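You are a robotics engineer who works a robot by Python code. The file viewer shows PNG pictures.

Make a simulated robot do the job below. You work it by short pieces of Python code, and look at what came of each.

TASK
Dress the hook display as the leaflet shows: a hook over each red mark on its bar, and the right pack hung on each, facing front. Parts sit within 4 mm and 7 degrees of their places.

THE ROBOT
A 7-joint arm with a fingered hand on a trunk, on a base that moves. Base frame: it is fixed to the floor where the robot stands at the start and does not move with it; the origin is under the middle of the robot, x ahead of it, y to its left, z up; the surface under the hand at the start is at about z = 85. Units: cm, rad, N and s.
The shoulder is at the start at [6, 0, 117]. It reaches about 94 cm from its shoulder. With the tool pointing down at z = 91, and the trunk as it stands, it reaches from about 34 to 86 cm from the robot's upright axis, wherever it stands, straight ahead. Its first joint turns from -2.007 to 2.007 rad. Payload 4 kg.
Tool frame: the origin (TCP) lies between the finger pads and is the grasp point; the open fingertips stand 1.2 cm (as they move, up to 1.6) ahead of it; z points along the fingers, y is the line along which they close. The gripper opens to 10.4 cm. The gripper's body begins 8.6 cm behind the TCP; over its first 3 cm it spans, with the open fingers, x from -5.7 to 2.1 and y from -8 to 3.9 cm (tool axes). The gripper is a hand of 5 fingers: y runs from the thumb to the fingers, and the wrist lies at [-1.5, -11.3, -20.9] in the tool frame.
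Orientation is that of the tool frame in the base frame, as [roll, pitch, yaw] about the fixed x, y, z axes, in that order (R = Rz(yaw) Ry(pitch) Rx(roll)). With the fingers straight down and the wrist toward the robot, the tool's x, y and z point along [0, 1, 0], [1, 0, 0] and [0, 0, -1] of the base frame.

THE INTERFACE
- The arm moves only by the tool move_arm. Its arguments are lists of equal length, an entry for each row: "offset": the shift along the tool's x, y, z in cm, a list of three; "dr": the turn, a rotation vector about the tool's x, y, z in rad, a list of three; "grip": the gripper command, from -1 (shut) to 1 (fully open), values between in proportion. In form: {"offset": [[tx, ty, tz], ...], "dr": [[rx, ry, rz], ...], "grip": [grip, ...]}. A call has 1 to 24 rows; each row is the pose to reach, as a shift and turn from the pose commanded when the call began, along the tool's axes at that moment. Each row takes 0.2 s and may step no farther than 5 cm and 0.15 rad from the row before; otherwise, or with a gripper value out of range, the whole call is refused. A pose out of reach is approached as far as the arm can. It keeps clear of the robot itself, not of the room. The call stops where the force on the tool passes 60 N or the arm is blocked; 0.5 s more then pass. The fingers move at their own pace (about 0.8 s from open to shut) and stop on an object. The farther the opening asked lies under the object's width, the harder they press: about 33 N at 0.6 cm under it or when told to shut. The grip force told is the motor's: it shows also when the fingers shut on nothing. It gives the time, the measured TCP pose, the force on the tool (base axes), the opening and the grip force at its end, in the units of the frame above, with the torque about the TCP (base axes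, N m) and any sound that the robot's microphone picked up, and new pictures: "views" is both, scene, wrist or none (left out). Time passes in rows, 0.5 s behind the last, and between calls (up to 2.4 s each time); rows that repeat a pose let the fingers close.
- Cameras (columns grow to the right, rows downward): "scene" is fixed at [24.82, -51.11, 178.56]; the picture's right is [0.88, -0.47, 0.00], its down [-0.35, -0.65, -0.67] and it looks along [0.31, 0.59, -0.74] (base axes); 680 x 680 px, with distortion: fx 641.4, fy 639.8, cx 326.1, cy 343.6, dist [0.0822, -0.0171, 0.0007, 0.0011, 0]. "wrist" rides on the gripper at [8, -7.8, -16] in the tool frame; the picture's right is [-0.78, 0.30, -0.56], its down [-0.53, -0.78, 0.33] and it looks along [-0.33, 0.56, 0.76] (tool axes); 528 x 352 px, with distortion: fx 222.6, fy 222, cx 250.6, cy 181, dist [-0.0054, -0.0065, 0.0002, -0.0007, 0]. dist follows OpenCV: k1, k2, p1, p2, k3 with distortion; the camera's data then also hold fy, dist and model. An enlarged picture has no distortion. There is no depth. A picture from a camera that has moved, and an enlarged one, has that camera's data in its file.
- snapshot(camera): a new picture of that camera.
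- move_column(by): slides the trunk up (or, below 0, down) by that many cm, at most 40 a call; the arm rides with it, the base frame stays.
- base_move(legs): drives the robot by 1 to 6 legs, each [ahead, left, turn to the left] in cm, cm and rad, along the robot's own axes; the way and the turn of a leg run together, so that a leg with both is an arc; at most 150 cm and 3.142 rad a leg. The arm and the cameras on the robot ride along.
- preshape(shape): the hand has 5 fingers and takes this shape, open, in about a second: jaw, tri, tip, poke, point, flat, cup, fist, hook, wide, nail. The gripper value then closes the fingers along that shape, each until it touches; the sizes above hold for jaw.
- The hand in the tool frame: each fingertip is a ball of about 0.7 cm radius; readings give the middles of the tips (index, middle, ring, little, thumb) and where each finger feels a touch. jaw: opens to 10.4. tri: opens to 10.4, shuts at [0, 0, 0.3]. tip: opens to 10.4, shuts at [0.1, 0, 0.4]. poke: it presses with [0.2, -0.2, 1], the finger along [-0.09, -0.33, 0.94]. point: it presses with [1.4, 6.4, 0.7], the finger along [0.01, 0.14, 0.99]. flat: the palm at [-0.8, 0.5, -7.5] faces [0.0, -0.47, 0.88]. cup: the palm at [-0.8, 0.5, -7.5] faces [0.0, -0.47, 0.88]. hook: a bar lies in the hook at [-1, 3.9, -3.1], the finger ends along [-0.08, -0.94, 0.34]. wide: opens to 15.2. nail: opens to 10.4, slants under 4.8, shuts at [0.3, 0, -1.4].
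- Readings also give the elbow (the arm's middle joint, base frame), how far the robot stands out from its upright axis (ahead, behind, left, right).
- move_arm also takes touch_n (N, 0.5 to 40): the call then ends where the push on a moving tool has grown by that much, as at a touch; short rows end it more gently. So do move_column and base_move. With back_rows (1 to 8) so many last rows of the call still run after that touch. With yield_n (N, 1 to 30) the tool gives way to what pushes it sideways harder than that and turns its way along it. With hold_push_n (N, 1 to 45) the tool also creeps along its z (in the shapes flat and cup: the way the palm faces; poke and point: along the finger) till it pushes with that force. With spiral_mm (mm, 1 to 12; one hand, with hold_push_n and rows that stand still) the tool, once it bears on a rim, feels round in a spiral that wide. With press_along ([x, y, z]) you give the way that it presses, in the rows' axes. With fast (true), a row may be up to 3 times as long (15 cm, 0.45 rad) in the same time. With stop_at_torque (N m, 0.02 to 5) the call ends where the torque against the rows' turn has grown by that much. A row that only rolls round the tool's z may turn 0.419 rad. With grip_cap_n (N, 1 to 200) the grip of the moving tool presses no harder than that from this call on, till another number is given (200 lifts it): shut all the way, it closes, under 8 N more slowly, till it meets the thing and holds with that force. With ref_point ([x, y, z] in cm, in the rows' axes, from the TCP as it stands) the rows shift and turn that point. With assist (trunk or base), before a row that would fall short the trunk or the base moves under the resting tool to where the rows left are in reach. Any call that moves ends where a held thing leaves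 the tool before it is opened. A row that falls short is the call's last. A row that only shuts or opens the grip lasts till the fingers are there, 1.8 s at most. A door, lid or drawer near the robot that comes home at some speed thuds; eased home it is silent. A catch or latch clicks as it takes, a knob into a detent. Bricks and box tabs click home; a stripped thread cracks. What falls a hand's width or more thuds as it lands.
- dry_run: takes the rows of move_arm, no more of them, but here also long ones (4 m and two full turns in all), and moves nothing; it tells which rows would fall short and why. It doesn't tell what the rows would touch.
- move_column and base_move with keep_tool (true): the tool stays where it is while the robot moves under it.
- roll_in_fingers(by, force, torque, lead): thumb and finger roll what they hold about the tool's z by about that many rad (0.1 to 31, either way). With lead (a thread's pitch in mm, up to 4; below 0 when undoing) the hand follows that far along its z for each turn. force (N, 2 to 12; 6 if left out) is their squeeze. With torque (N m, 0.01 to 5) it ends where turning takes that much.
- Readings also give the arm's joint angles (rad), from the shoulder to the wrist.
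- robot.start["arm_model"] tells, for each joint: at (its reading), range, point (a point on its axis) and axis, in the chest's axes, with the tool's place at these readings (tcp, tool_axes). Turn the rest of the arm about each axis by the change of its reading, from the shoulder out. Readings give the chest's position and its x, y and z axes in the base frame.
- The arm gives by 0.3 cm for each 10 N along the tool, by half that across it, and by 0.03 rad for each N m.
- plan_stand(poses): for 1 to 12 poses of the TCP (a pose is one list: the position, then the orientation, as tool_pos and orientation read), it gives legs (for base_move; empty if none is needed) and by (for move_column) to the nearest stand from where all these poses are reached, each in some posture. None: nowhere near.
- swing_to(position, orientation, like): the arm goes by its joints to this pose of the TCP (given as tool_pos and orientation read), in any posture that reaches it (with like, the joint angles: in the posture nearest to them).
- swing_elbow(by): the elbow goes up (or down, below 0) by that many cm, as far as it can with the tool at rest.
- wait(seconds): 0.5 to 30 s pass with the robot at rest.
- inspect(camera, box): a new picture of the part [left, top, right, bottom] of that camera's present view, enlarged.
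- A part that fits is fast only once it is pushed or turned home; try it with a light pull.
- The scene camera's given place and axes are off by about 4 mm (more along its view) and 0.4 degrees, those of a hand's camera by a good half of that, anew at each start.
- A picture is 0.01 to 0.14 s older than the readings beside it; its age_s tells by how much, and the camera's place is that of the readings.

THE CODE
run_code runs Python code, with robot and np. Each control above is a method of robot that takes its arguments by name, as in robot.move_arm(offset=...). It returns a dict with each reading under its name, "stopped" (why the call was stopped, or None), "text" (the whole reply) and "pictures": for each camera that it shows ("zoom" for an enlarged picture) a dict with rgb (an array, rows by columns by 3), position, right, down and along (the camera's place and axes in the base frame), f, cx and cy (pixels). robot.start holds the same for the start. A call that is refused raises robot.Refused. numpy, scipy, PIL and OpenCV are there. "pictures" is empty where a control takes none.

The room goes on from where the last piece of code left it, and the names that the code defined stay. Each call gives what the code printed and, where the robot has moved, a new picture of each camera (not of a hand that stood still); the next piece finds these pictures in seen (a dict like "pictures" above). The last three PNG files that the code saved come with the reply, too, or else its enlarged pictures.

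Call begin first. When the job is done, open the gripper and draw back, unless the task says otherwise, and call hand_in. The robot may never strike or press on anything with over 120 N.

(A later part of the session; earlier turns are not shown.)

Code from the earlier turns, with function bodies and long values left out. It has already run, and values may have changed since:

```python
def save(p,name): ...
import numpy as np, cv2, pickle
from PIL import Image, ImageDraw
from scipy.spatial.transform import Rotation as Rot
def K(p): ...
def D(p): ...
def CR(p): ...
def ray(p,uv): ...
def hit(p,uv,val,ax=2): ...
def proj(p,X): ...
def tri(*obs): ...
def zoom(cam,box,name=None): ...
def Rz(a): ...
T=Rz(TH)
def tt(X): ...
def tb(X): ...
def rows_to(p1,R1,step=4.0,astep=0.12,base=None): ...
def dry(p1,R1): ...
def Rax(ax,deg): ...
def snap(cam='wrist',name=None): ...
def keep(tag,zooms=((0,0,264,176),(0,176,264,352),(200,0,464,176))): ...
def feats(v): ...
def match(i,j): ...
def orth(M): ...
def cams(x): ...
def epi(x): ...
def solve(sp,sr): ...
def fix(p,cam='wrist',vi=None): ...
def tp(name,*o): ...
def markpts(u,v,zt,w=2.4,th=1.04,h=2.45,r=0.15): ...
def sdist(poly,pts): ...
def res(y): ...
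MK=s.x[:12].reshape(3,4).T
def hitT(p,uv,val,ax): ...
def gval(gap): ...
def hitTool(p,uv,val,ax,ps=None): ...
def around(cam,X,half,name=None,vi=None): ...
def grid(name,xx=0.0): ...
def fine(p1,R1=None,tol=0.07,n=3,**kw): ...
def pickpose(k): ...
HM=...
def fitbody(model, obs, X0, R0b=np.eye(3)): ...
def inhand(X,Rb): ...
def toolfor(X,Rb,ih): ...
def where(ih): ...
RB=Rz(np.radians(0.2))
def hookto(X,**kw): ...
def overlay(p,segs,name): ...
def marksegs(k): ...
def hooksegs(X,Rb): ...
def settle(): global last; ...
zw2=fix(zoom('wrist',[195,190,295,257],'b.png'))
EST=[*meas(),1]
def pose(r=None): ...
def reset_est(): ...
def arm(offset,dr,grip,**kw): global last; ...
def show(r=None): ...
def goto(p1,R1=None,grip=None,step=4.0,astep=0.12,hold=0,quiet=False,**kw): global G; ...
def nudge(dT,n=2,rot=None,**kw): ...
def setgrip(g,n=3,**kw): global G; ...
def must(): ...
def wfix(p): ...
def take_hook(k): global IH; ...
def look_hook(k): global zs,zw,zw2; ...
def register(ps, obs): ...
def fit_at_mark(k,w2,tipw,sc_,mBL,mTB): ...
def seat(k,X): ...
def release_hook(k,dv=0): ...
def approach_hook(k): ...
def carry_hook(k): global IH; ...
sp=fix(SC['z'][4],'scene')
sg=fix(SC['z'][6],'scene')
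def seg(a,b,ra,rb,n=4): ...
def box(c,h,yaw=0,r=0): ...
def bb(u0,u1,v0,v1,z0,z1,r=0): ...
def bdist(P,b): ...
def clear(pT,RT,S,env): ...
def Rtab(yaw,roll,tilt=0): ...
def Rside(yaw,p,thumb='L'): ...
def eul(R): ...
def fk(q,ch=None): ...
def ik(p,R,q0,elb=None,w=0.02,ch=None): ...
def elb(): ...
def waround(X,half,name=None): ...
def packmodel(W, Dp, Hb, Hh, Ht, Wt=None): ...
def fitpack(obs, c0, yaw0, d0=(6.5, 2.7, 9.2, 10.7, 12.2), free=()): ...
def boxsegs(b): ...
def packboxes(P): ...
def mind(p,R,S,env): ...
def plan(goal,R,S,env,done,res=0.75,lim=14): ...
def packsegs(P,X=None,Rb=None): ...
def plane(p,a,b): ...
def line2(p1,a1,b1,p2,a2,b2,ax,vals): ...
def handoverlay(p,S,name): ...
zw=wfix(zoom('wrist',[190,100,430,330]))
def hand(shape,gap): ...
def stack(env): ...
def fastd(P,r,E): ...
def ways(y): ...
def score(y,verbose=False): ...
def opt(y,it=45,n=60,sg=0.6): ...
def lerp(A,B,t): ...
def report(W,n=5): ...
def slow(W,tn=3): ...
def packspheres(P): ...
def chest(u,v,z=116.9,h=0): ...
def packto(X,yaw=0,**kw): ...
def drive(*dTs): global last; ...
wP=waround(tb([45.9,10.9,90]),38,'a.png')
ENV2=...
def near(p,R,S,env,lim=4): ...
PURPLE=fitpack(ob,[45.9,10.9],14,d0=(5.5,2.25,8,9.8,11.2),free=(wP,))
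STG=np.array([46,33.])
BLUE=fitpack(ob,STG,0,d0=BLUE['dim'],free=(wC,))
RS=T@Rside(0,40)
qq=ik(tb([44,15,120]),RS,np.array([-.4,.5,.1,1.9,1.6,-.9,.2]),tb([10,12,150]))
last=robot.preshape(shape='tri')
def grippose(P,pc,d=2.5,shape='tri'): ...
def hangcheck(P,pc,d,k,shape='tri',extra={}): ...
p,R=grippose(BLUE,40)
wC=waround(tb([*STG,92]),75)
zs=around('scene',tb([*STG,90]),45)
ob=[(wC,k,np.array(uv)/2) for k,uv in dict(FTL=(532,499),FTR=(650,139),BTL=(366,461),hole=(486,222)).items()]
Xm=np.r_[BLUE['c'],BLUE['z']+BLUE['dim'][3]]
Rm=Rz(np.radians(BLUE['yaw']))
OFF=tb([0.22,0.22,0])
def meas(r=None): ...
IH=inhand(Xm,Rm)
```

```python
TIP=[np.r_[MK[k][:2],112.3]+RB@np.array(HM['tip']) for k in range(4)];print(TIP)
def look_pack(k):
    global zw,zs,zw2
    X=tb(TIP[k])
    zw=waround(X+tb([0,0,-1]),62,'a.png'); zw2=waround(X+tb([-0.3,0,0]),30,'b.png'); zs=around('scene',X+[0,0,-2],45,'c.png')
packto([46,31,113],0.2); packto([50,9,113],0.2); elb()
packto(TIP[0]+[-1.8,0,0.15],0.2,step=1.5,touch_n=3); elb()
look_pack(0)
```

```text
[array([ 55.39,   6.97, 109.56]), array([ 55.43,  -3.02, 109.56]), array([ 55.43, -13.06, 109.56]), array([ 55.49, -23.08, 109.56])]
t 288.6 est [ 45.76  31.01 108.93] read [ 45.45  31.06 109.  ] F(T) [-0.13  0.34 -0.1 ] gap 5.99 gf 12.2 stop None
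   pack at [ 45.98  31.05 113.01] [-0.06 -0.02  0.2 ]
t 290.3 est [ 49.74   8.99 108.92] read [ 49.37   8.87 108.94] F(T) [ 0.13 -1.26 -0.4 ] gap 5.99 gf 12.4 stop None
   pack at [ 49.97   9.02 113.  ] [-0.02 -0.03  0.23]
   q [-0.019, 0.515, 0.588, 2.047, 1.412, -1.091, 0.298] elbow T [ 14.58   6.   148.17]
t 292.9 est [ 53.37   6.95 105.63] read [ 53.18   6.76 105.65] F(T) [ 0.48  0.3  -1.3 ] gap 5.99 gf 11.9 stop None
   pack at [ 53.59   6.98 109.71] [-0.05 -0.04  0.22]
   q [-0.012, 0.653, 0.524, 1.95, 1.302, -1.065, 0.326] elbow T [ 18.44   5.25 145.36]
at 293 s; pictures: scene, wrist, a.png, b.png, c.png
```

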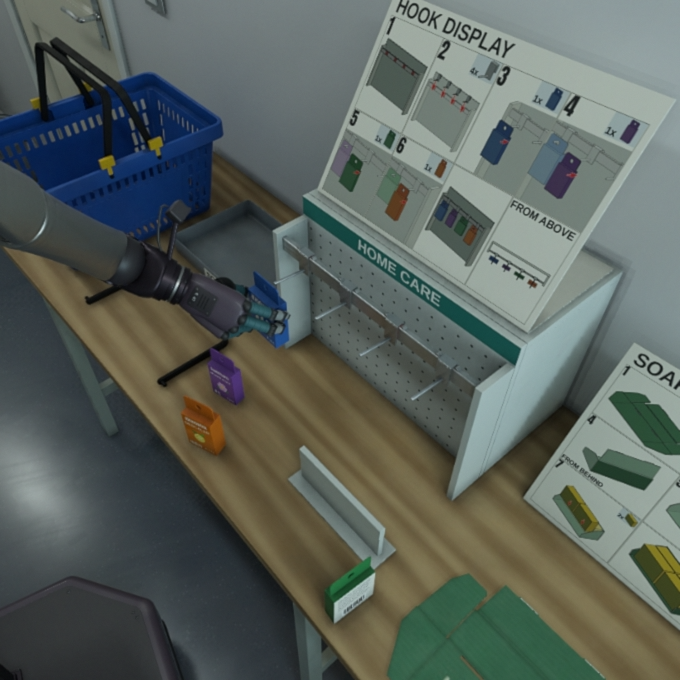

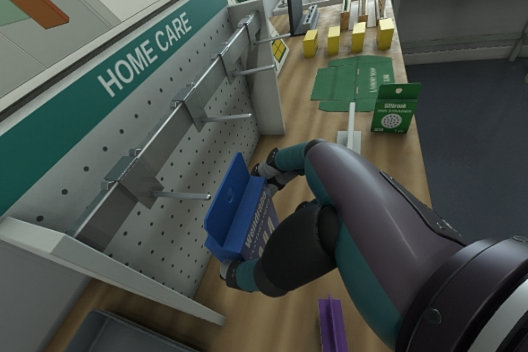

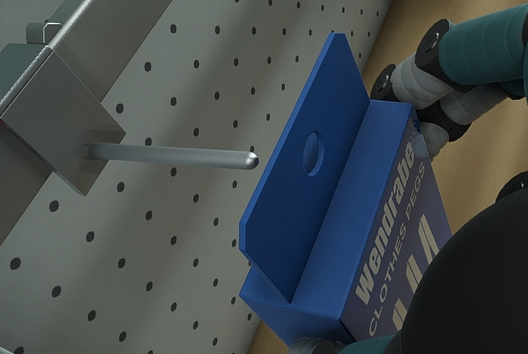

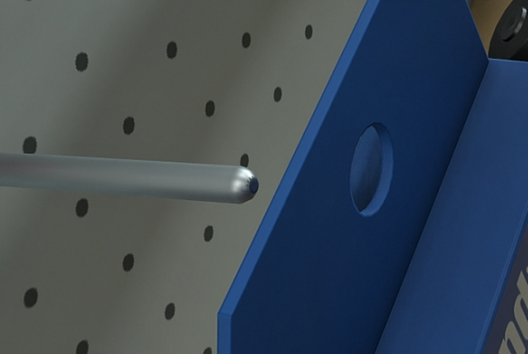

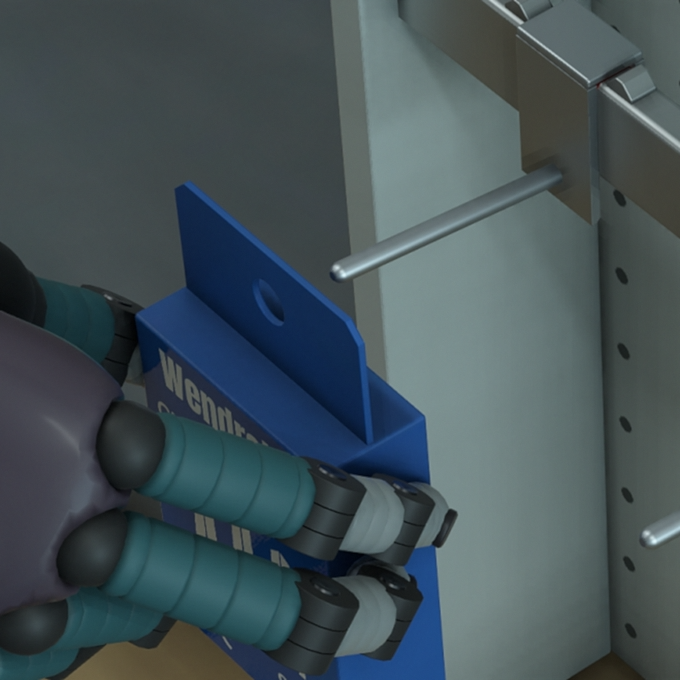

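```python
def rel(hw,hs,tw,ts):
    h,e1=tri((zw2,hw),(zs,hs));t,e2=tri((zw2,tw),(zs,ts));print('hole',tt(h),e1,'tip',tt(t),e2,'tip-hole',tt(t-h));return tt(t-h)
dd=rel((371,169),(268,302),(240,184),(342,270))
ob=[(zw,k,uv) for k,uv in dict(FTR=(412,104),BTL=(239,295),hole=(312,153),FTL=(338,319)).items()]+[(zs,k,uv) for k,uv in dict(FTL=(136,316),BTR=(425,417),hole=(270,301)).items()]
X,Rb=fitbody(BLUE['m'],ob,where(IH)[0])
```

```text
hole [ 53.54   6.88 109.91] [0.02 0.02] tip [ 55.53   7.05 109.45] [0.02 0.02] tip-hole [ 1.99  0.17 -0.45]
fit T [ 53.56   6.85 109.88] rot deg [-0.39 -2.14 -0.11] res 0.05410994559394624
at 293 s; pictures: none, as the robot has not moved
```

```python
IH=inhand(X,Rb)
nudge([1.2,dd[1],dd[2]+0.03],n=3,touch_n=2.5)
look_pack(0)
```

```text
t 293.9 est [ 54.58   7.1  105.2 ] read [ 54.45   6.81 105.19] F(T) [ 0.01 -0.41 -1.  ] gap 5.99 gf 12.4 stop None
at 294 s; pictures: scene, wrist, a.png, b.png, c.png
```

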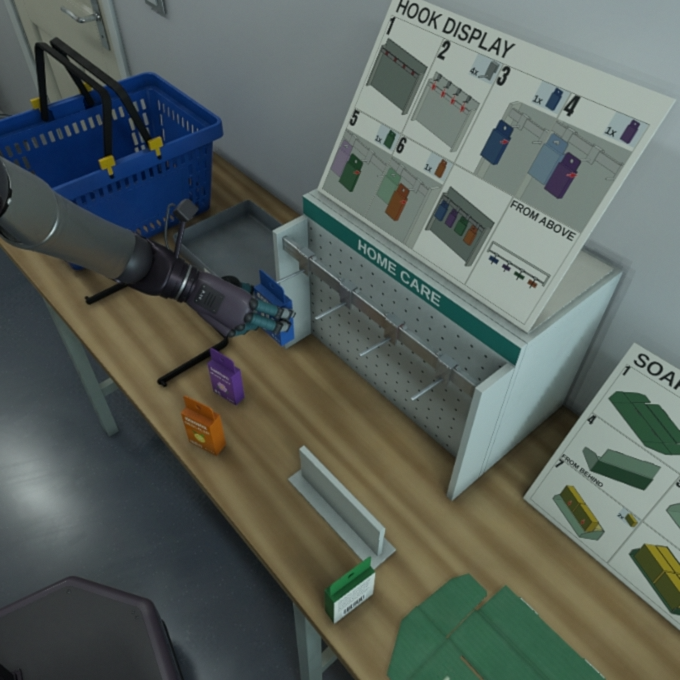

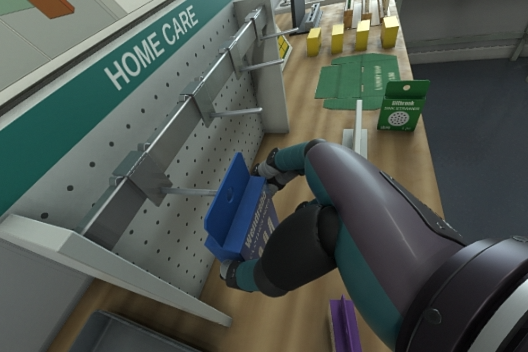

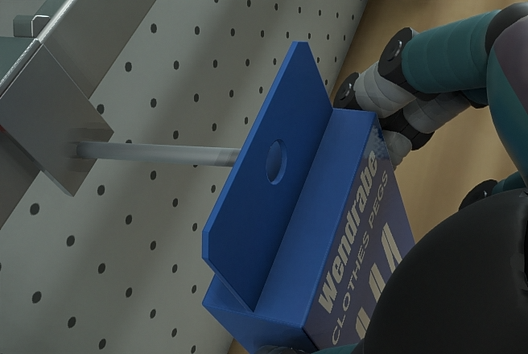

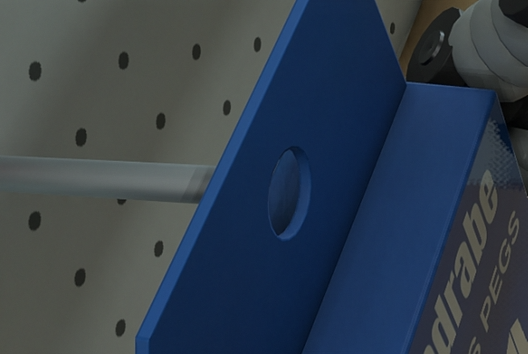

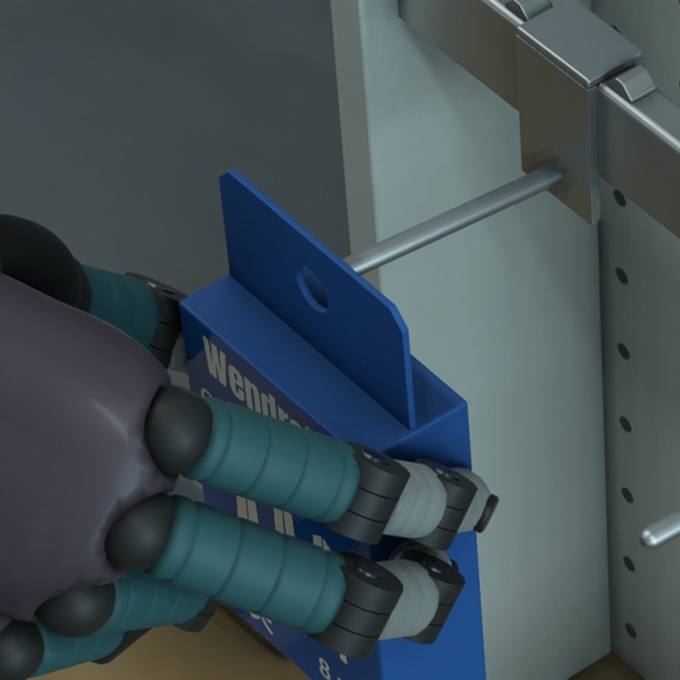

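```python
nudge([3.35,0.04,-0.32],n=10,touch_n=2.5)
def look_on(k):
    global zw,zs
    X=tb(TIP[k]+[2.5,0,-1]); zw=waround(X,55,'a.png'); zs=around('scene',X+[0,0,-1],45,'c.png')
look_on(0)
```

```text
t 296.6 est [ 57.93   7.15 104.9 ] read [ 57.69   6.95 104.98] F(T) [ 0.76 -0.27 -1.  ] gap 5.99 gf 11.9 stop None
at 297 s; pictures: scene, wrist, a.png, c.png
```

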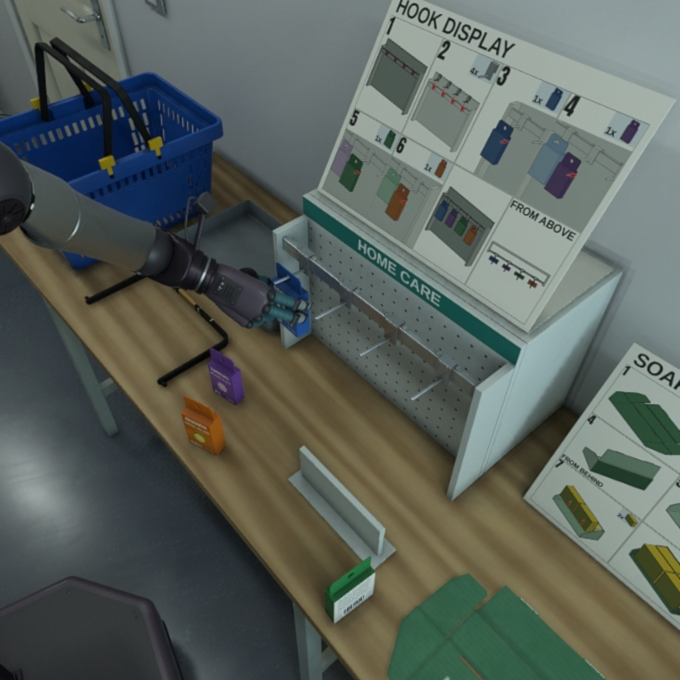

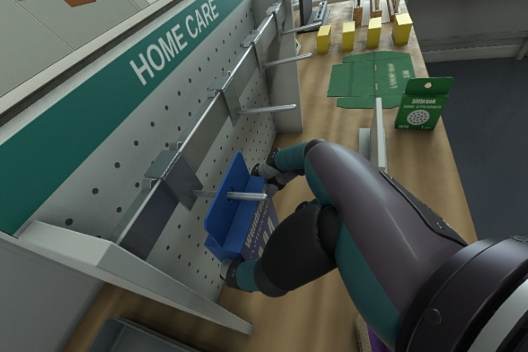

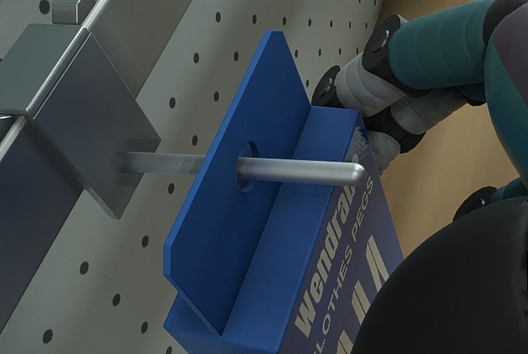

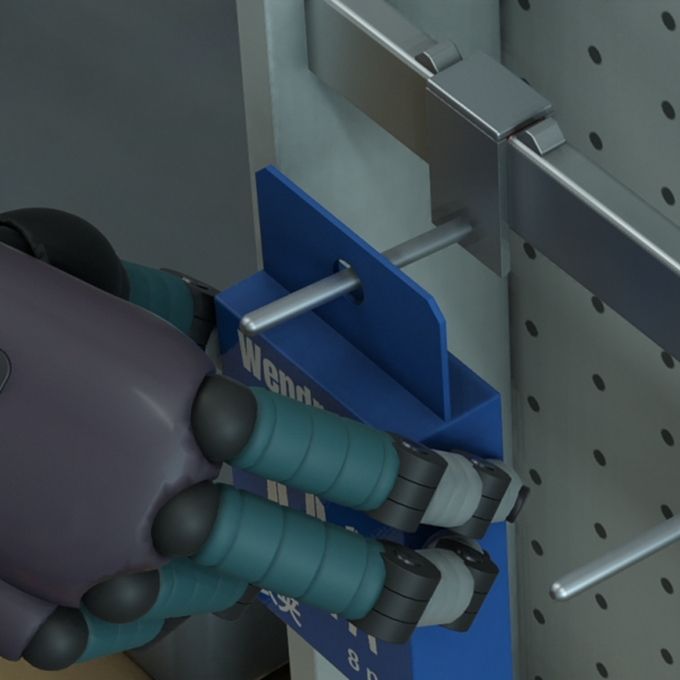

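```python
def let_go(k,W,dz=-0.27,back=8):
    nudge([0,0,dz],n=2,touch_n=2.5)
    setgrip(gval(W+0.3),n=3); setgrip(gval(W+1.7),n=3)
    nudge([-3,0,0],n=4,touch_n=3); nudge([3-back,0,0.5],n=3)
    look_on(k)
let_go(0,6.6)
```

```text
t 297.4 est [ 57.93   7.14 104.64] read [ 57.73   6.89 104.7 ] F(T) [-0.7   0.98 -0.5 ] gap 5.99 gf 12.1 stop None
t 299.0 est [ 57.93   7.14 104.65] read [ 57.71   6.89 104.7 ] F(T) [ 0.05  0.12 -0.27] gap 7.11 gf 0.2 stop None
[[0.86, 4.21, 0.37], [-0.92, 4.13, 0.39], [-2.48, -0.61, -5.84], [-3.7, -0.77, -6.13], [-0.03, -4.3, 0.31]] None
t 300.0 est [ 57.93   7.13 104.66] read [ 57.71   6.89 104.7 ] F(T) [ 0.09 -0.09  0.13] gap 8.48 gf 0.1 stop None
[[0.91, 4.75, 0.42], [-0.91, 4.76, 0.4], [-2.57, -0.67, -5.55], [-3.6, -0.77, -6.22], [0.04, -4.99, 0.41]] None
t 301.7 est [ 54.94   7.13 104.68] read [ 54.76   6.88 104.82] F(T) [ 1.84 -0.   -0.1 ] gap 8.48 gf 0.1 stop None
t 302.7 est [ 49.94   7.1  105.16] read [ 49.73   6.7  105.02] F(T) [ 0.39 -0.09 -0.2 ] gap 8.49 gf 0.1 stop None
at 303 s; pictures: scene, wrist, a.png, c.png
```

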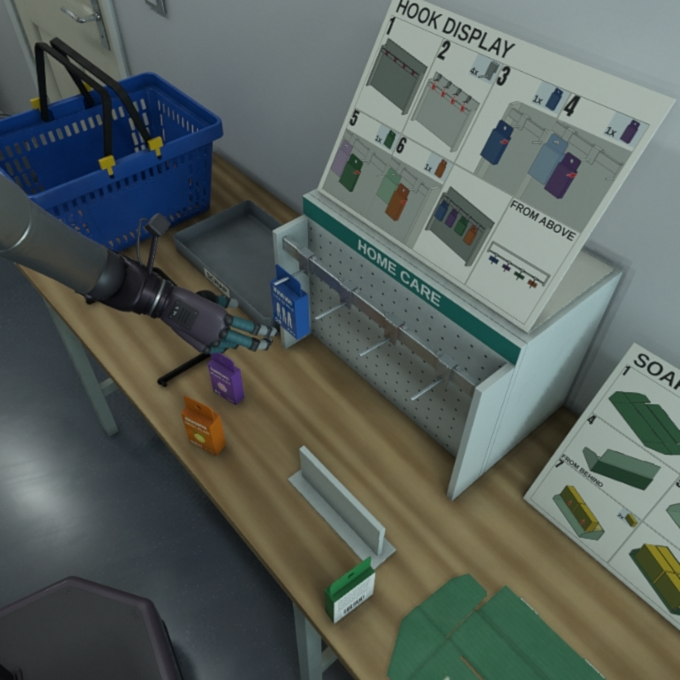

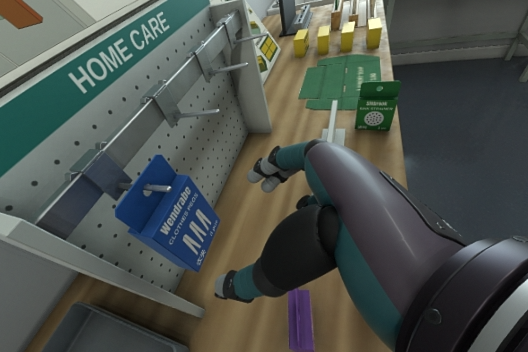

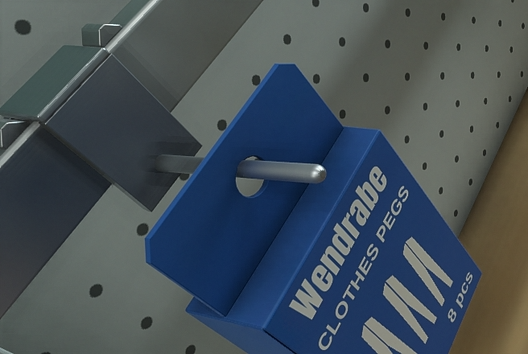

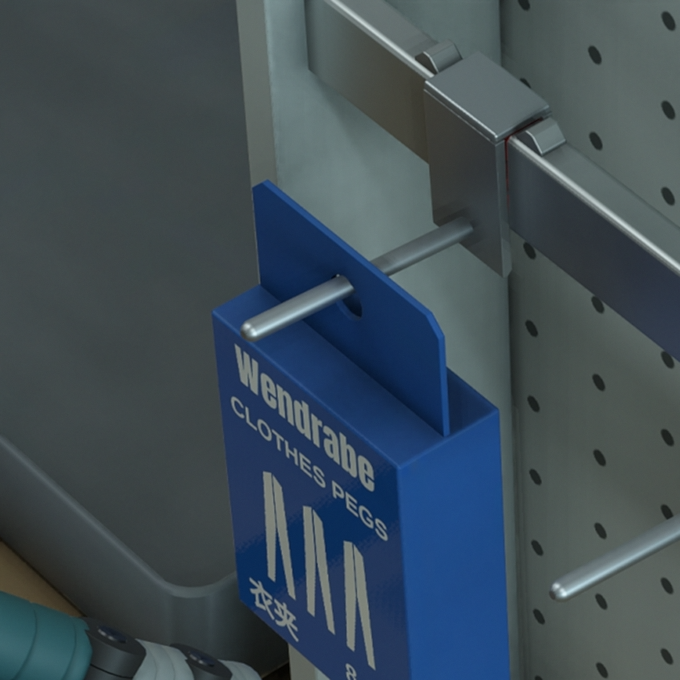

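```python
ob=[(zw,k,uv) for k,uv in dict(FTR=(381,131),BTL=(186,309),FTL=(265,331),hole=(249,176),FBR=(483,274)).items()]+[(zs,k,uv) for k,uv in dict(FTL=(212,311),FTR=(398,466),BTR=(498,408),hole=(348,295),FBL=(240,600)).items()]
fitbody(BLUE['m'],ob,[58.2,7,109])
wG=waround(tb([37.7,-31.3,90]),30,'a.png')
goto(tb([44,12,110]),T@Rside(10,55));elb()
goto(tb([40,18,108]),T@Rside(5,62));elb()
wO=waround(tb([41,7,90]),65,'b.png')
```

```text
fit T [ 58.18   7.15 108.66] rot deg [-0.76  0.4  -0.39] res 0.13432363489416577
t 303.9 est [ 44.03  11.99 110.01] read [ 43.99  11.75 110.07] F(T) [ 0.44 -0.3   0.4 ] gap 8.49 gf 0.0 stop None
   q [0.066, 0.314, 0.702, 2.122, 1.723, -0.944, -0.164] elbow T [  8.02   6.68 150.82]
t 304.8 est [ 39.98  18.01 108.01] read [ 39.67  17.85 108.04] F(T) [ 0.49 -0.11 -0.8 ] gap 8.49 gf 0.0 stop None
   q [-0.11, 0.405, 0.775, 2.056, 1.936, -1.206, -0.14] elbow T [ 11.33   8.02 149.7 ]
at 305 s; pictures: scene, wrist, a.png, b.png
```

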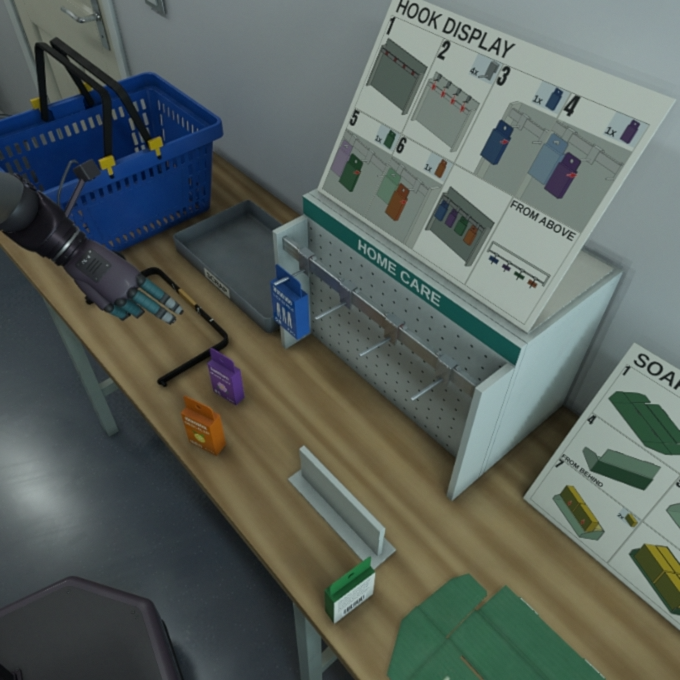

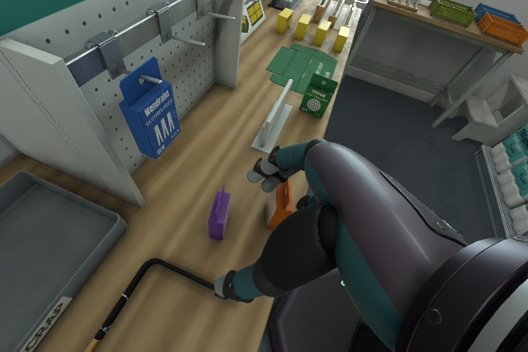

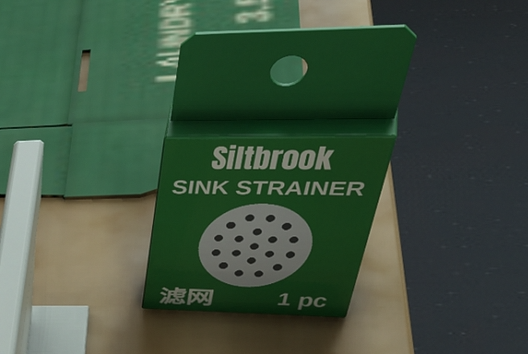

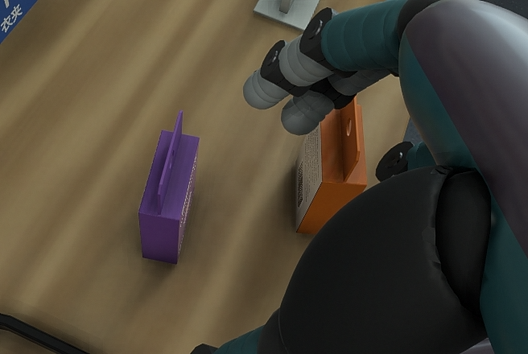

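```python
ob=[(sp,k,uv) for k,uv in dict(FBL=(191,592),FBR=(324,658),BBR=(367,604),FTL=(151,450),FTR=(290,519),BTR=(339,462),hole=(235,422),tL=(163,365),tR=(302,432)).items()]
ob+=[(wO,k,uv) for k,uv in dict(BBL=(297,231),BTL=(322,181),FTL=(367,184),hole=(347,128)).items()]
ORANGE=fitpack(ob,[37.1,4.5],21,d0=(5.7,2.6,8.5,10.3,11.8),free=(wO,))
ob=[(wG,k,uv) for k,uv in dict(FBL=(142,307),FBR=(345,318),FTL=(164,137),FTR=(393,139),hole=(289,70),tL=(179,31),tR=(418,26)).items()]
ob+=[(sg,k,uv) for k,uv in dict(FBR=(308,592),BBR=(336,628),BBL=(464,535),FTR=(305,520),BTR=(337,561),BTL=(472,463),hole=(391,473)).items()]
GREEN=fitpack(ob,[37.7,-31.3],-95,d0=(6.9,1.9,7.5,9.3,10.8),free=(wG,))
for n,P in (('purple',PURPLE),('orange',ORANGE),('green',GREEN)):
    ENV2.pop(n,None)
    for k,b in packboxes(P).items(): ENV2[n+k]=b
def hung(P,k): return dict(P,c=np.array([58.2,MK[k][1]]),z=108.75-P['dim'][3],yaw=0)
for k,b in packboxes(hung(BLUE,0)).items(): ENV2['blue'+k]=b
for pc in (45,52,58,64):
  for d in (1.6,2.3):
    p,R=grippose(PURPLE,pc,d);print(pc,d,near(p,R,hand('tri',7.6),ENV2,3),hangcheck(PURPLE,pc,d,1))
overlay(wO,packsegs(PURPLE)+packsegs(ORANGE),'a.png')
```

```text
centre [37.11  4.5  84.92] yaw 20.6 W,D,Hbody,Hhole,Htab [ 5.85  2.67  8.53 10.24 11.69] shifts [ 0.24 -0.23 -0.02] maxres 0.2201507024615933
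centre [ 37.77 -31.25  84.86] yaw -95.2 W,D,Hbody,Hhole,Htab [ 7.09  2.    7.59  9.5  10.95] shifts [-0.18  0.1   0.02] maxres 0.33406166412910054
45 1.6 {'purplebody': 0.9, 'purpletab': 1.5, 'orangebody': -0.9, 'orangetab': -0.2} {'rod1': 1.9, 'bluebody': 1.0, 'bluetab': 1.7, 'body': 0.7, 'tab': 1.2}
45 2.3 {'purplebody': 0.9, 'purpletab': 1.7, 'orangebody': -1.5, 'orangetab': -0.2} {'rod1': 1.8, 'bluebody': 1.0, 'bluetab': 1.8, 'body': 0.7, 'tab': 1.5}
52 1.6 {'purplebody': 0.9, 'purpletab': 1.5, 'orangebody': 0.3, 'orangetab': 0.2} {'rod1': 1.4, 'bluebody': 1.0, 'bluetab': 1.6, 'body': 0.7, 'tab': 1.3}
52 2.3 {'purplebody': 0.9, 'purpletab': 1.6, 'orangebody': -0.4, 'orangetab': 0.2} {'rod1': 1.6, 'bluebody': 1.0, 'bluetab': 1.7, 'body': 0.7, 'tab': 1.4}
58 1.6 {'purplebody': 0.9, 'purpletab': 1.5, 'orangebody': 1.0, 'orangetab': 0.6} {'bar': 2.4, 'rod1': 1.0, 'bluebody': 1.1, 'bluetab': 1.5, 'body': 0.7, 'tab': 1.3}
58 2.3 {'purplebody': 0.9, 'purpletab': 1.4, 'orangebody': 0.6, 'orangetab': 0.6} {'rod1': 1.3, 'bluebody': 1.0, 'bluetab': 1.6, 'body': 0.7, 'tab': 1.4}
64 1.6 {'purplebody': 0.9, 'purpletab': 1.1, 'orangebody': 1.6, 'orangetab': 1.2} {'bar': 2.3, 'rod1': 0.6, 'bluebody': 1.1, 'bluetab': 1.5, 'body': 0.7, 'tab': 1.0}
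64 2.3 {'purplebody': 0.9, 'purpletab': 1.0, 'orangebody': 1.3, 'orangetab': 1.2} {'rod1': 0.8, 'bluebody': 1.0, 'bluetab': 1.5, 'body': 0.7, 'tab': 0.9}
at 305 s; pictures: a.png
```

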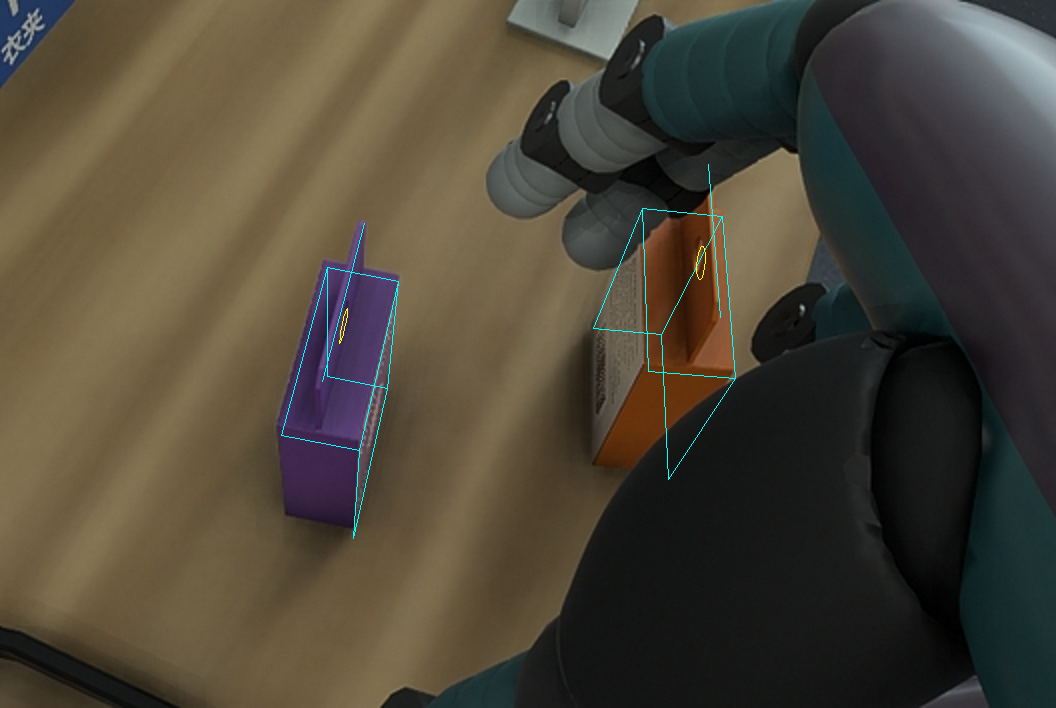

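```python
def come_down(P,pc,d,dirn=(0,0,1)):
    p,R=grippose(P,pc,d);gap=P['dim'][0]+2.0;dirn=np.array(dirn,float)
    cs=[mind(p+t*dirn,R,hand('tri',gap),ENV2) for t in np.arange(0,12,1.)];print('clearance',np.array(cs));assert min(cs)>0.6
    goto(tb(p+11*dirn),T@R,grip=gval(gap));elb()
    goto(tb(p+5.5*dirn),T@R,step=2)
    goto(tb(p),T@R,step=0.8,touch_n=3);must();elb()
    global wC,zs
    c=tb([*P['c'],92]);wC=waround(c,75); overlay(wC,packsegs(P),'a.png'); zs=around('scene',c,45);overlay(zs,packsegs(P),'b.png')
come_down(PURPLE,62,2.0)
```

```text
clearance [0.95 0.95 0.95 1.1  1.25 1.25 1.34 1.68 2.29 3.07 3.93 4.84]
t 306.2 est [ 45.68  10.89 102.16] read [ 45.33  10.85 102.1 ] F(T) [-0.67 -0.26  0.2 ] gap 7.89 gf 0.0 stop None
   q [0.031, 0.543, 0.618, 2.079, 1.567, -0.93, -0.145] elbow T [ 15.01   4.89 147.85]
t 307.2 est [45.69 10.88 96.69] read [45.38 10.76 96.78] F(T) [-0.03  0.31  0.5 ] gap 7.89 gf 0.1 stop None
t 309.8 est [45.7  10.88 91.2 ] read [45.5  10.77 91.38] F(T) [ 0.2  -0.04  1.1 ] gap 7.89 gf 0.1 stop None
   q [-0.052, 0.862, 0.504, 2.047, 1.25, -0.99, 0.175] elbow T [ 23.74   4.93 140.24]
at 310 s; pictures: scene, wrist, a.png, b.png
```

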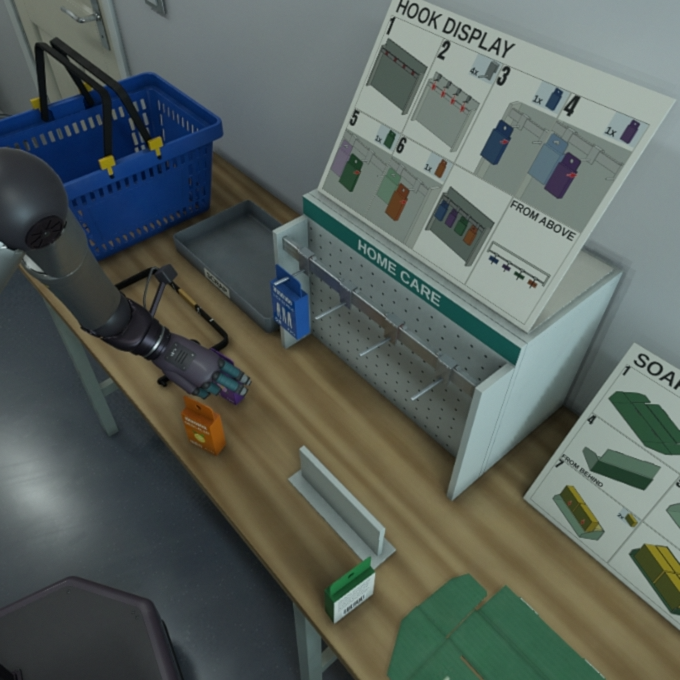

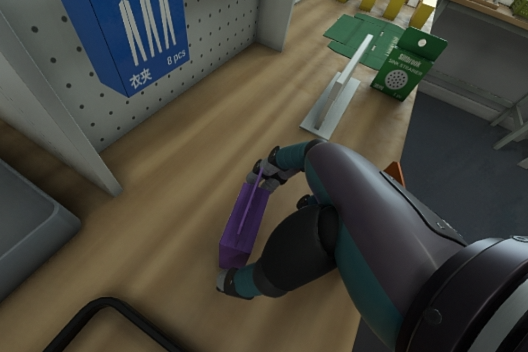

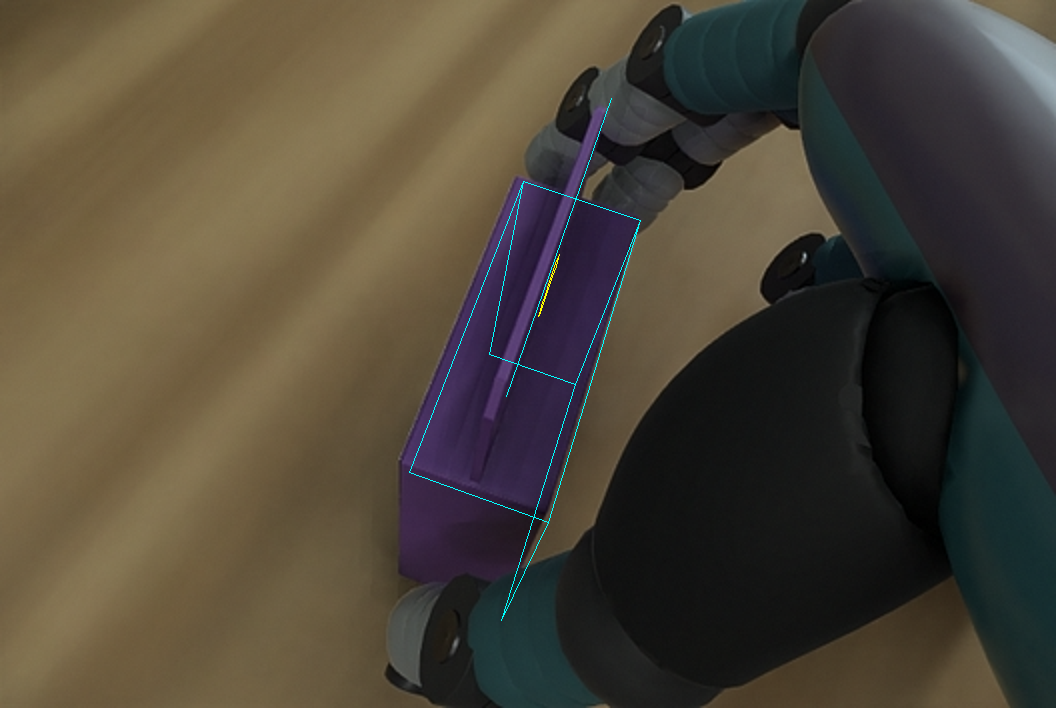

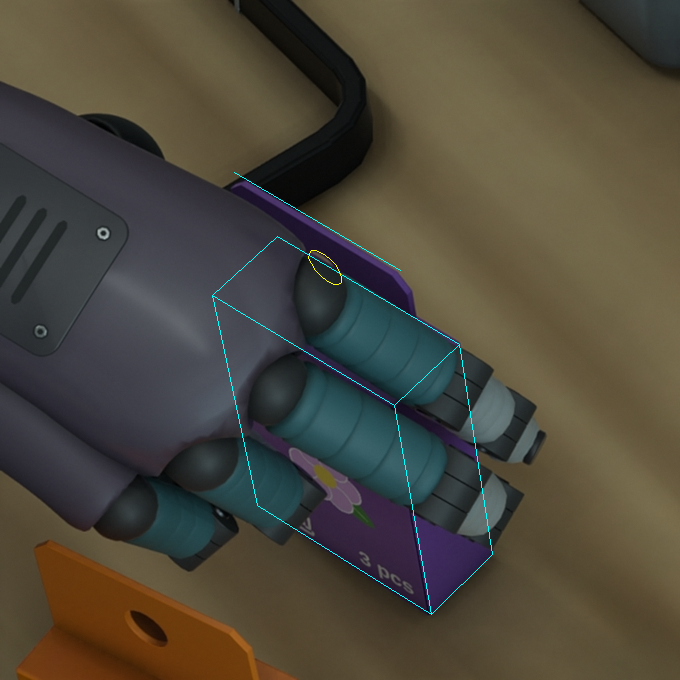

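```python
def grab(P):
    global IH
    W=P['dim'][0]
    setgrip(gval(W+0.7),n=2,grip_cap_n=12); setgrip(gval(W-0.9),n=5,grip_cap_n=12)
    t=last.get('touch');assert t and t[0] and t[1] and t[4]
    IH=inhand(np.r_[P['c'],P['z']+P['dim'][3]],Rz(np.radians(P['yaw'])))
    nudge([0,0,4],n=5,touch_n=4);must()
nudge(Rz(np.radians(13.7))@[0.08,-0.08,0],n=1)
PURPLE['dim']=np.array([5.64,2.23,7.97,9.78,11.28]);PURPLE['m']=packmodel(*PURPLE['dim'])
grab(PURPLE)
packto([46,10,110],13.7); packto([49,-1,111],0.2);elb()
packto(TIP[1]+[-2.0,0.05,0.0],0.2,step=1.5,touch_n=3); elb();print(last['touch'])
look_pack(1)
```

```text
t 310.4 est [45.79 10.83 91.22] read [45.48 10.65 91.33] F(T) [ 0.58  0.28 -0.2 ] gap 7.89 gf 0.0 stop None
t 312.0 est [45.77 10.83 91.24] read [45.47 10.63 91.33] F(T) [-0.16 -0.21  0.  ] gap 6.27 gf 0.1 stop None
[[0.87, 3.97, 0.38], [-0.93, 3.82, 0.47], [-2.5, -0.72, -5.58], [-3.61, -0.77, -6.18], [0.02, -4.03, 0.31]] None
t 313.8 est [45.76 10.83 91.25] read [45.48 10.62 91.33] F(T) [-0.08 -0.02  0.  ] gap 5.01 gf 12.2 stop None
[[0.8, 3.31, 0.37], [-0.99, 3.31, 0.36], [-2.47, -0.58, -6.39], [-3.69, -0.74, -6.9], [-0.02, -3.34, 0.35]] [[0.85, 2.81, 0.31], [-0.9, 2.81, 0.35], None, None, [-0.01, -2.8, 0.27]]
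t 315.9 est [45.75 10.86 95.25] read [45.48 10.81 95.26] F(T) [-0.55 -0.18 -0.2 ] gap 5.0 gf 11.9 stop None
t 317.0 est [ 45.9    9.92 106.56] read [ 45.77   9.64 106.38] F(T) [ 0.1  -0.02 -0.5 ] gap 4.98 gf 12.0 stop None
   pack at [ 46.02   9.99 109.97] [-0.01  0.05 13.7 ]
t 318.2 est [ 48.89  -1.06 107.58] read [ 48.76  -1.41 107.54] F(T) [-0.01  0.41 -0.1 ] gap 4.96 gf 11.8 stop None
   pack at [ 49.02  -1.02 110.99] [-0.01  0.02  0.22]
   q [0.236, 0.489, 0.574, 1.906, 1.759, -0.918, -0.417] elbow T [ 12.26   1.96 148.3 ]
t 320.7 est [ 53.31  -3.01 106.14] read [ 53.17  -3.21 106.11] F(T) [-0.91 -0.41  0.  ] gap 4.94 gf 10.8 stop None
   pack at [ 53.44  -2.97 109.55] [-0.02  0.02  0.22]
   q [0.225, 0.613, 0.539, 1.758, 1.726, -0.918, -0.468] elbow T [ 15.76   0.83 146.22]
[[0.84, 2.7, 0.46], [-0.81, 2.74, 0.38], None, None, [-0.02, -2.8, 0.26]]
at 321 s; pictures: scene, wrist, a.png, b.png, c.png
```

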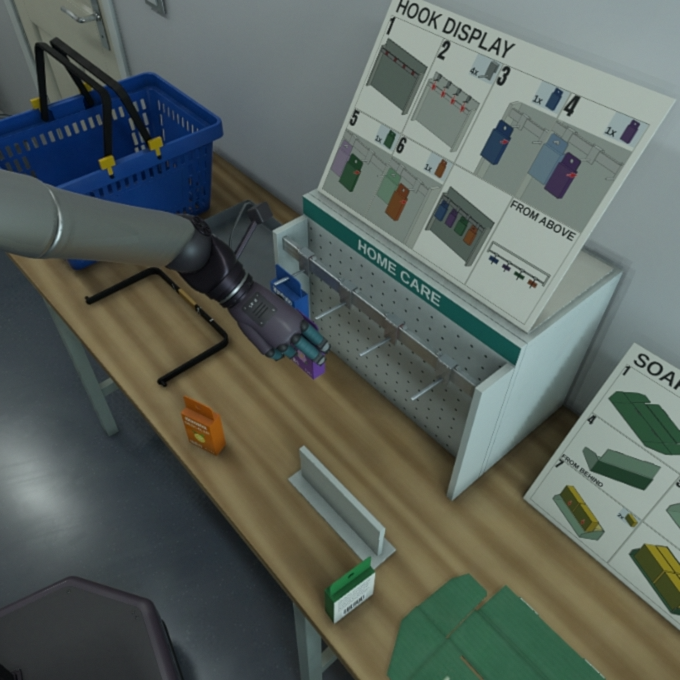

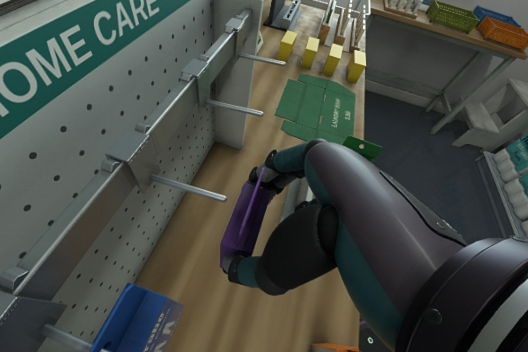

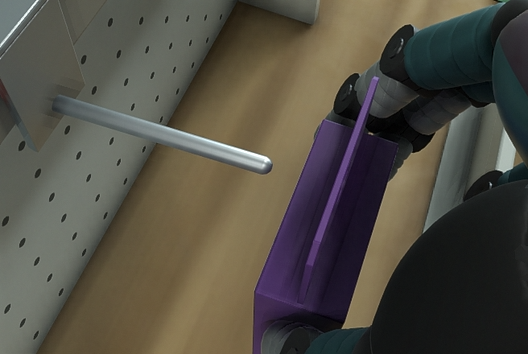

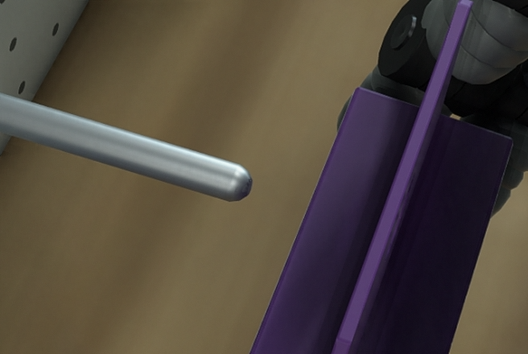

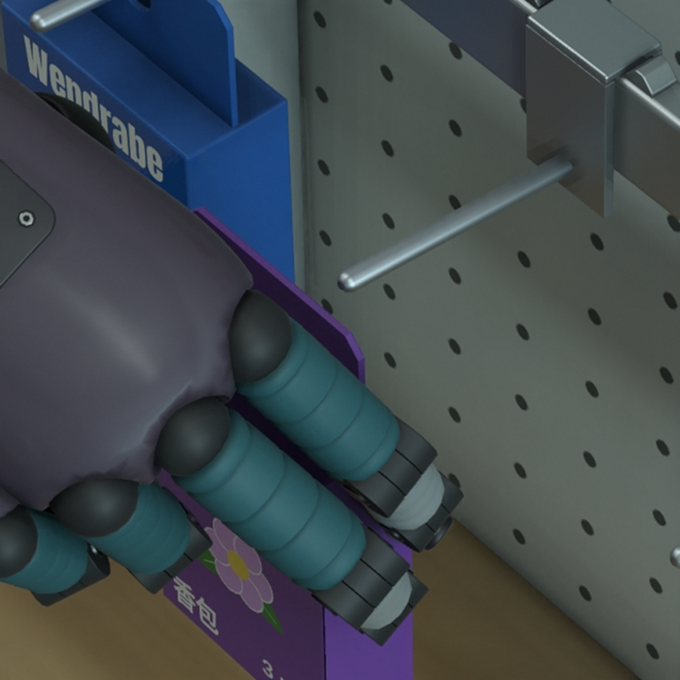

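```python
a=tp('topL',(wP,(409,83)),(sp,(297,137)));b=tp('topR',(wP,(386,299)),(sp,(397,196)));h=tp('hole',(wP,(362,191)),(sp,(348,192)))
print('hole - mid top',tt(h-(a+b)/2)@Rz(np.radians(13.7)),np.linalg.norm(a-b))
a=tp('topL',(zw,(316,240)),(zs,(199,209)));b=tp('topR',(zw,(376,77)),(zs,(348,332)));t=tp('tip',(zw2,(232,181)),(zs,(348,281)))
print('tip - mid top',tt(t-(a+b)/2),np.linalg.norm(a-b))
ob=[(zw,k,uv) for k,uv in dict(BTR=(324,119),FTR=(397,143),BTL=(254,290),FTL=(343,324)).items()]+[(zs,k,uv) for k,uv in dict(BTR=(412,550)).items()]
m=dict(PURPLE['m'],eL=[0,np.linalg.norm(a-b)/2,1.5],eR=[0,-np.linalg.norm(a-b)/2,1.5])
ob+=[(zw,'eL',(316,240)),(zs,'eL',(199,209)),(zw,'eR',(376,77)),(zs,'eR',(348,332))]
X,Rb=fitbody(m,ob,where(IH)[0]);print(tt(t)-X)
```

```text
topL T [45.5  13.55 95.43] err [0.13 0.13]
topR T [46.48  8.62 95.92] err [0.07 0.07]
hole T [45.76 10.87 94.65] err [0.1 0.1]
hole - mid top [-0.28 -0.15 -1.03] 5.054128239593732
topL T [ 53.54  -0.86 110.96] err [0. 0.]
topR T [ 53.53  -5.45 111.09] err [0.02 0.02]
tip T [ 55.55  -3.01 109.26] err [0. 0.]
tip - mid top [ 2.02  0.14 -1.76] 4.590653886909534
fit T [ 53.53  -3.42 108.86] rot deg [-1.68  5.69 -2.78] res 1.411981629770252
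[2.02 0.41 0.4 ]
at 321 s; pictures: none, as the robot has not moved
```

```python
def ontab(p,uv,P,front=-0.11):
    Rm=Rz(np.radians(P['yaw']));o,d=ray(p,uv);o=(tt(o)-np.r_[P['c'],0])@Rm;d=tt(d)@Rm;return o+d*(front-o[0])/d[0]
Image.fromarray(sp['rgb'][120:280,270:430]).resize((960,960),Image.BICUBIC).save('a.png')
Image.fromarray(wP['rgb'][60:330,280:440]).resize((640,1080),Image.BICUBIC).save('b.png')
print([ontab(sp,uv,PURPLE) for uv in [(296,138),(395,198),(348,192)]])
print([ontab(wP,uv,PURPLE) for uv in [(407,83),(382,298),(362,191)]])
X,Rb=fitbody(m,[o for o in ob if not(o[0] is zs and o[1]=='BTR')],where(IH)[0]);print(tt(t)-X)
```

```text
[array([-0.11,  2.15, 96.24]), array([-0.11, -2.49, 96.15]), array([-0.11, -0.08, 94.83])]
[array([-0.11,  2.65, 95.65]), array([-0.11, -2.34, 95.86]), array([-0.11, -0.03, 94.45])]
fit T [ 53.53  -3.15 109.53] rot deg [0.04 0.13 0.06] res 0.08065486063181221
[ 2.02  0.14 -0.27]
at 321 s; pictures: a.png, b.png
```

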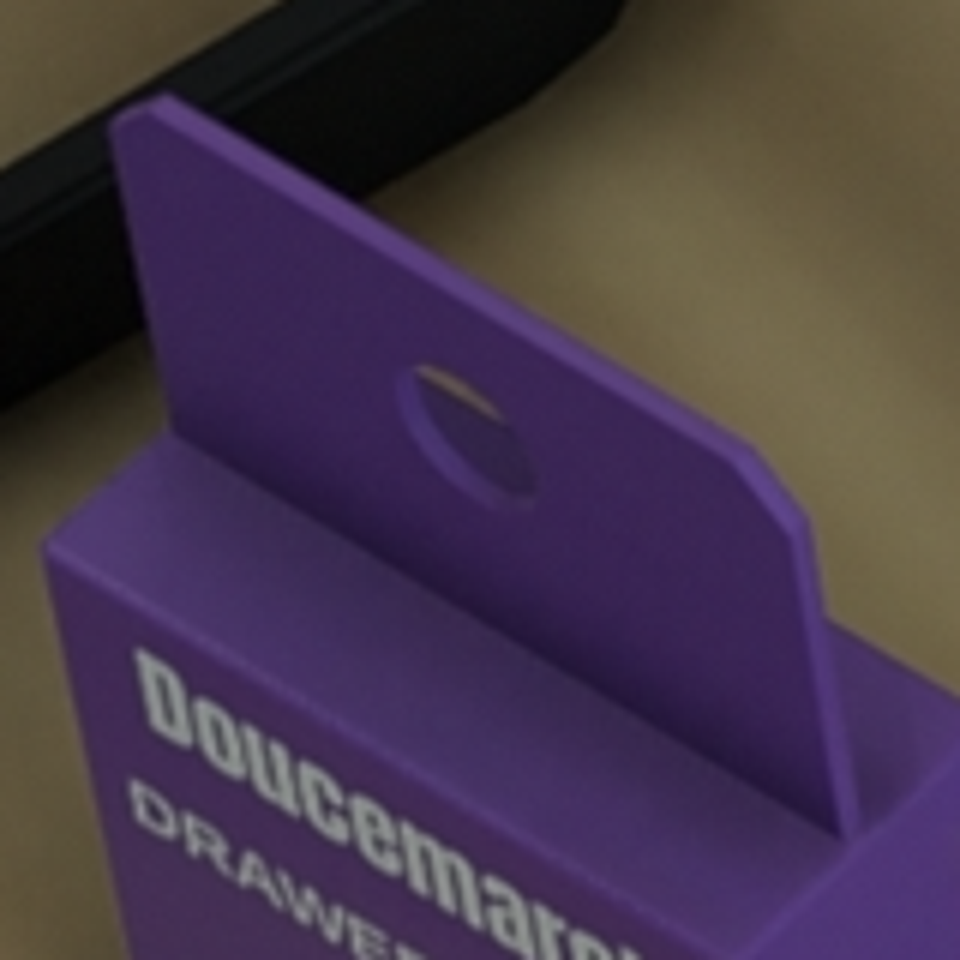

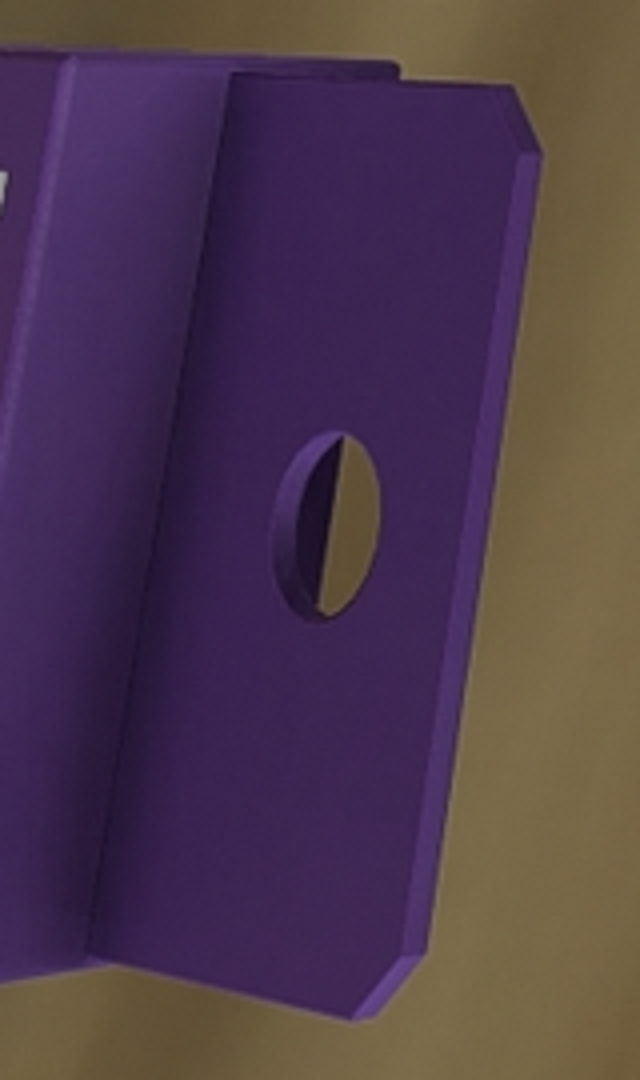

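```python
IH=inhand(X+[0,0,0.11],Rb)
nudge([1.2,0.14,-0.34],n=3,touch_n=2.5);must()
nudge([1.6,0,-0.12],n=8,touch_n=2.2)
look_pack(1)
```

```text
t 321.9 est [ 54.53  -2.85 105.8 ] read [ 54.36  -3.   105.78] F(T) [ 0.3  -0.48 -0.7 ] gap 4.94 gf 10.5 stop None
t 324.0 est [ 56.12  -2.88 105.69] read [ 55.85  -3.22 105.72] F(T) [-0.27 -0.76 -1.3 ] gap 4.94 gf 10.9 stop None
at 324 s; pictures: scene, wrist, a.png, b.png, c.png
```

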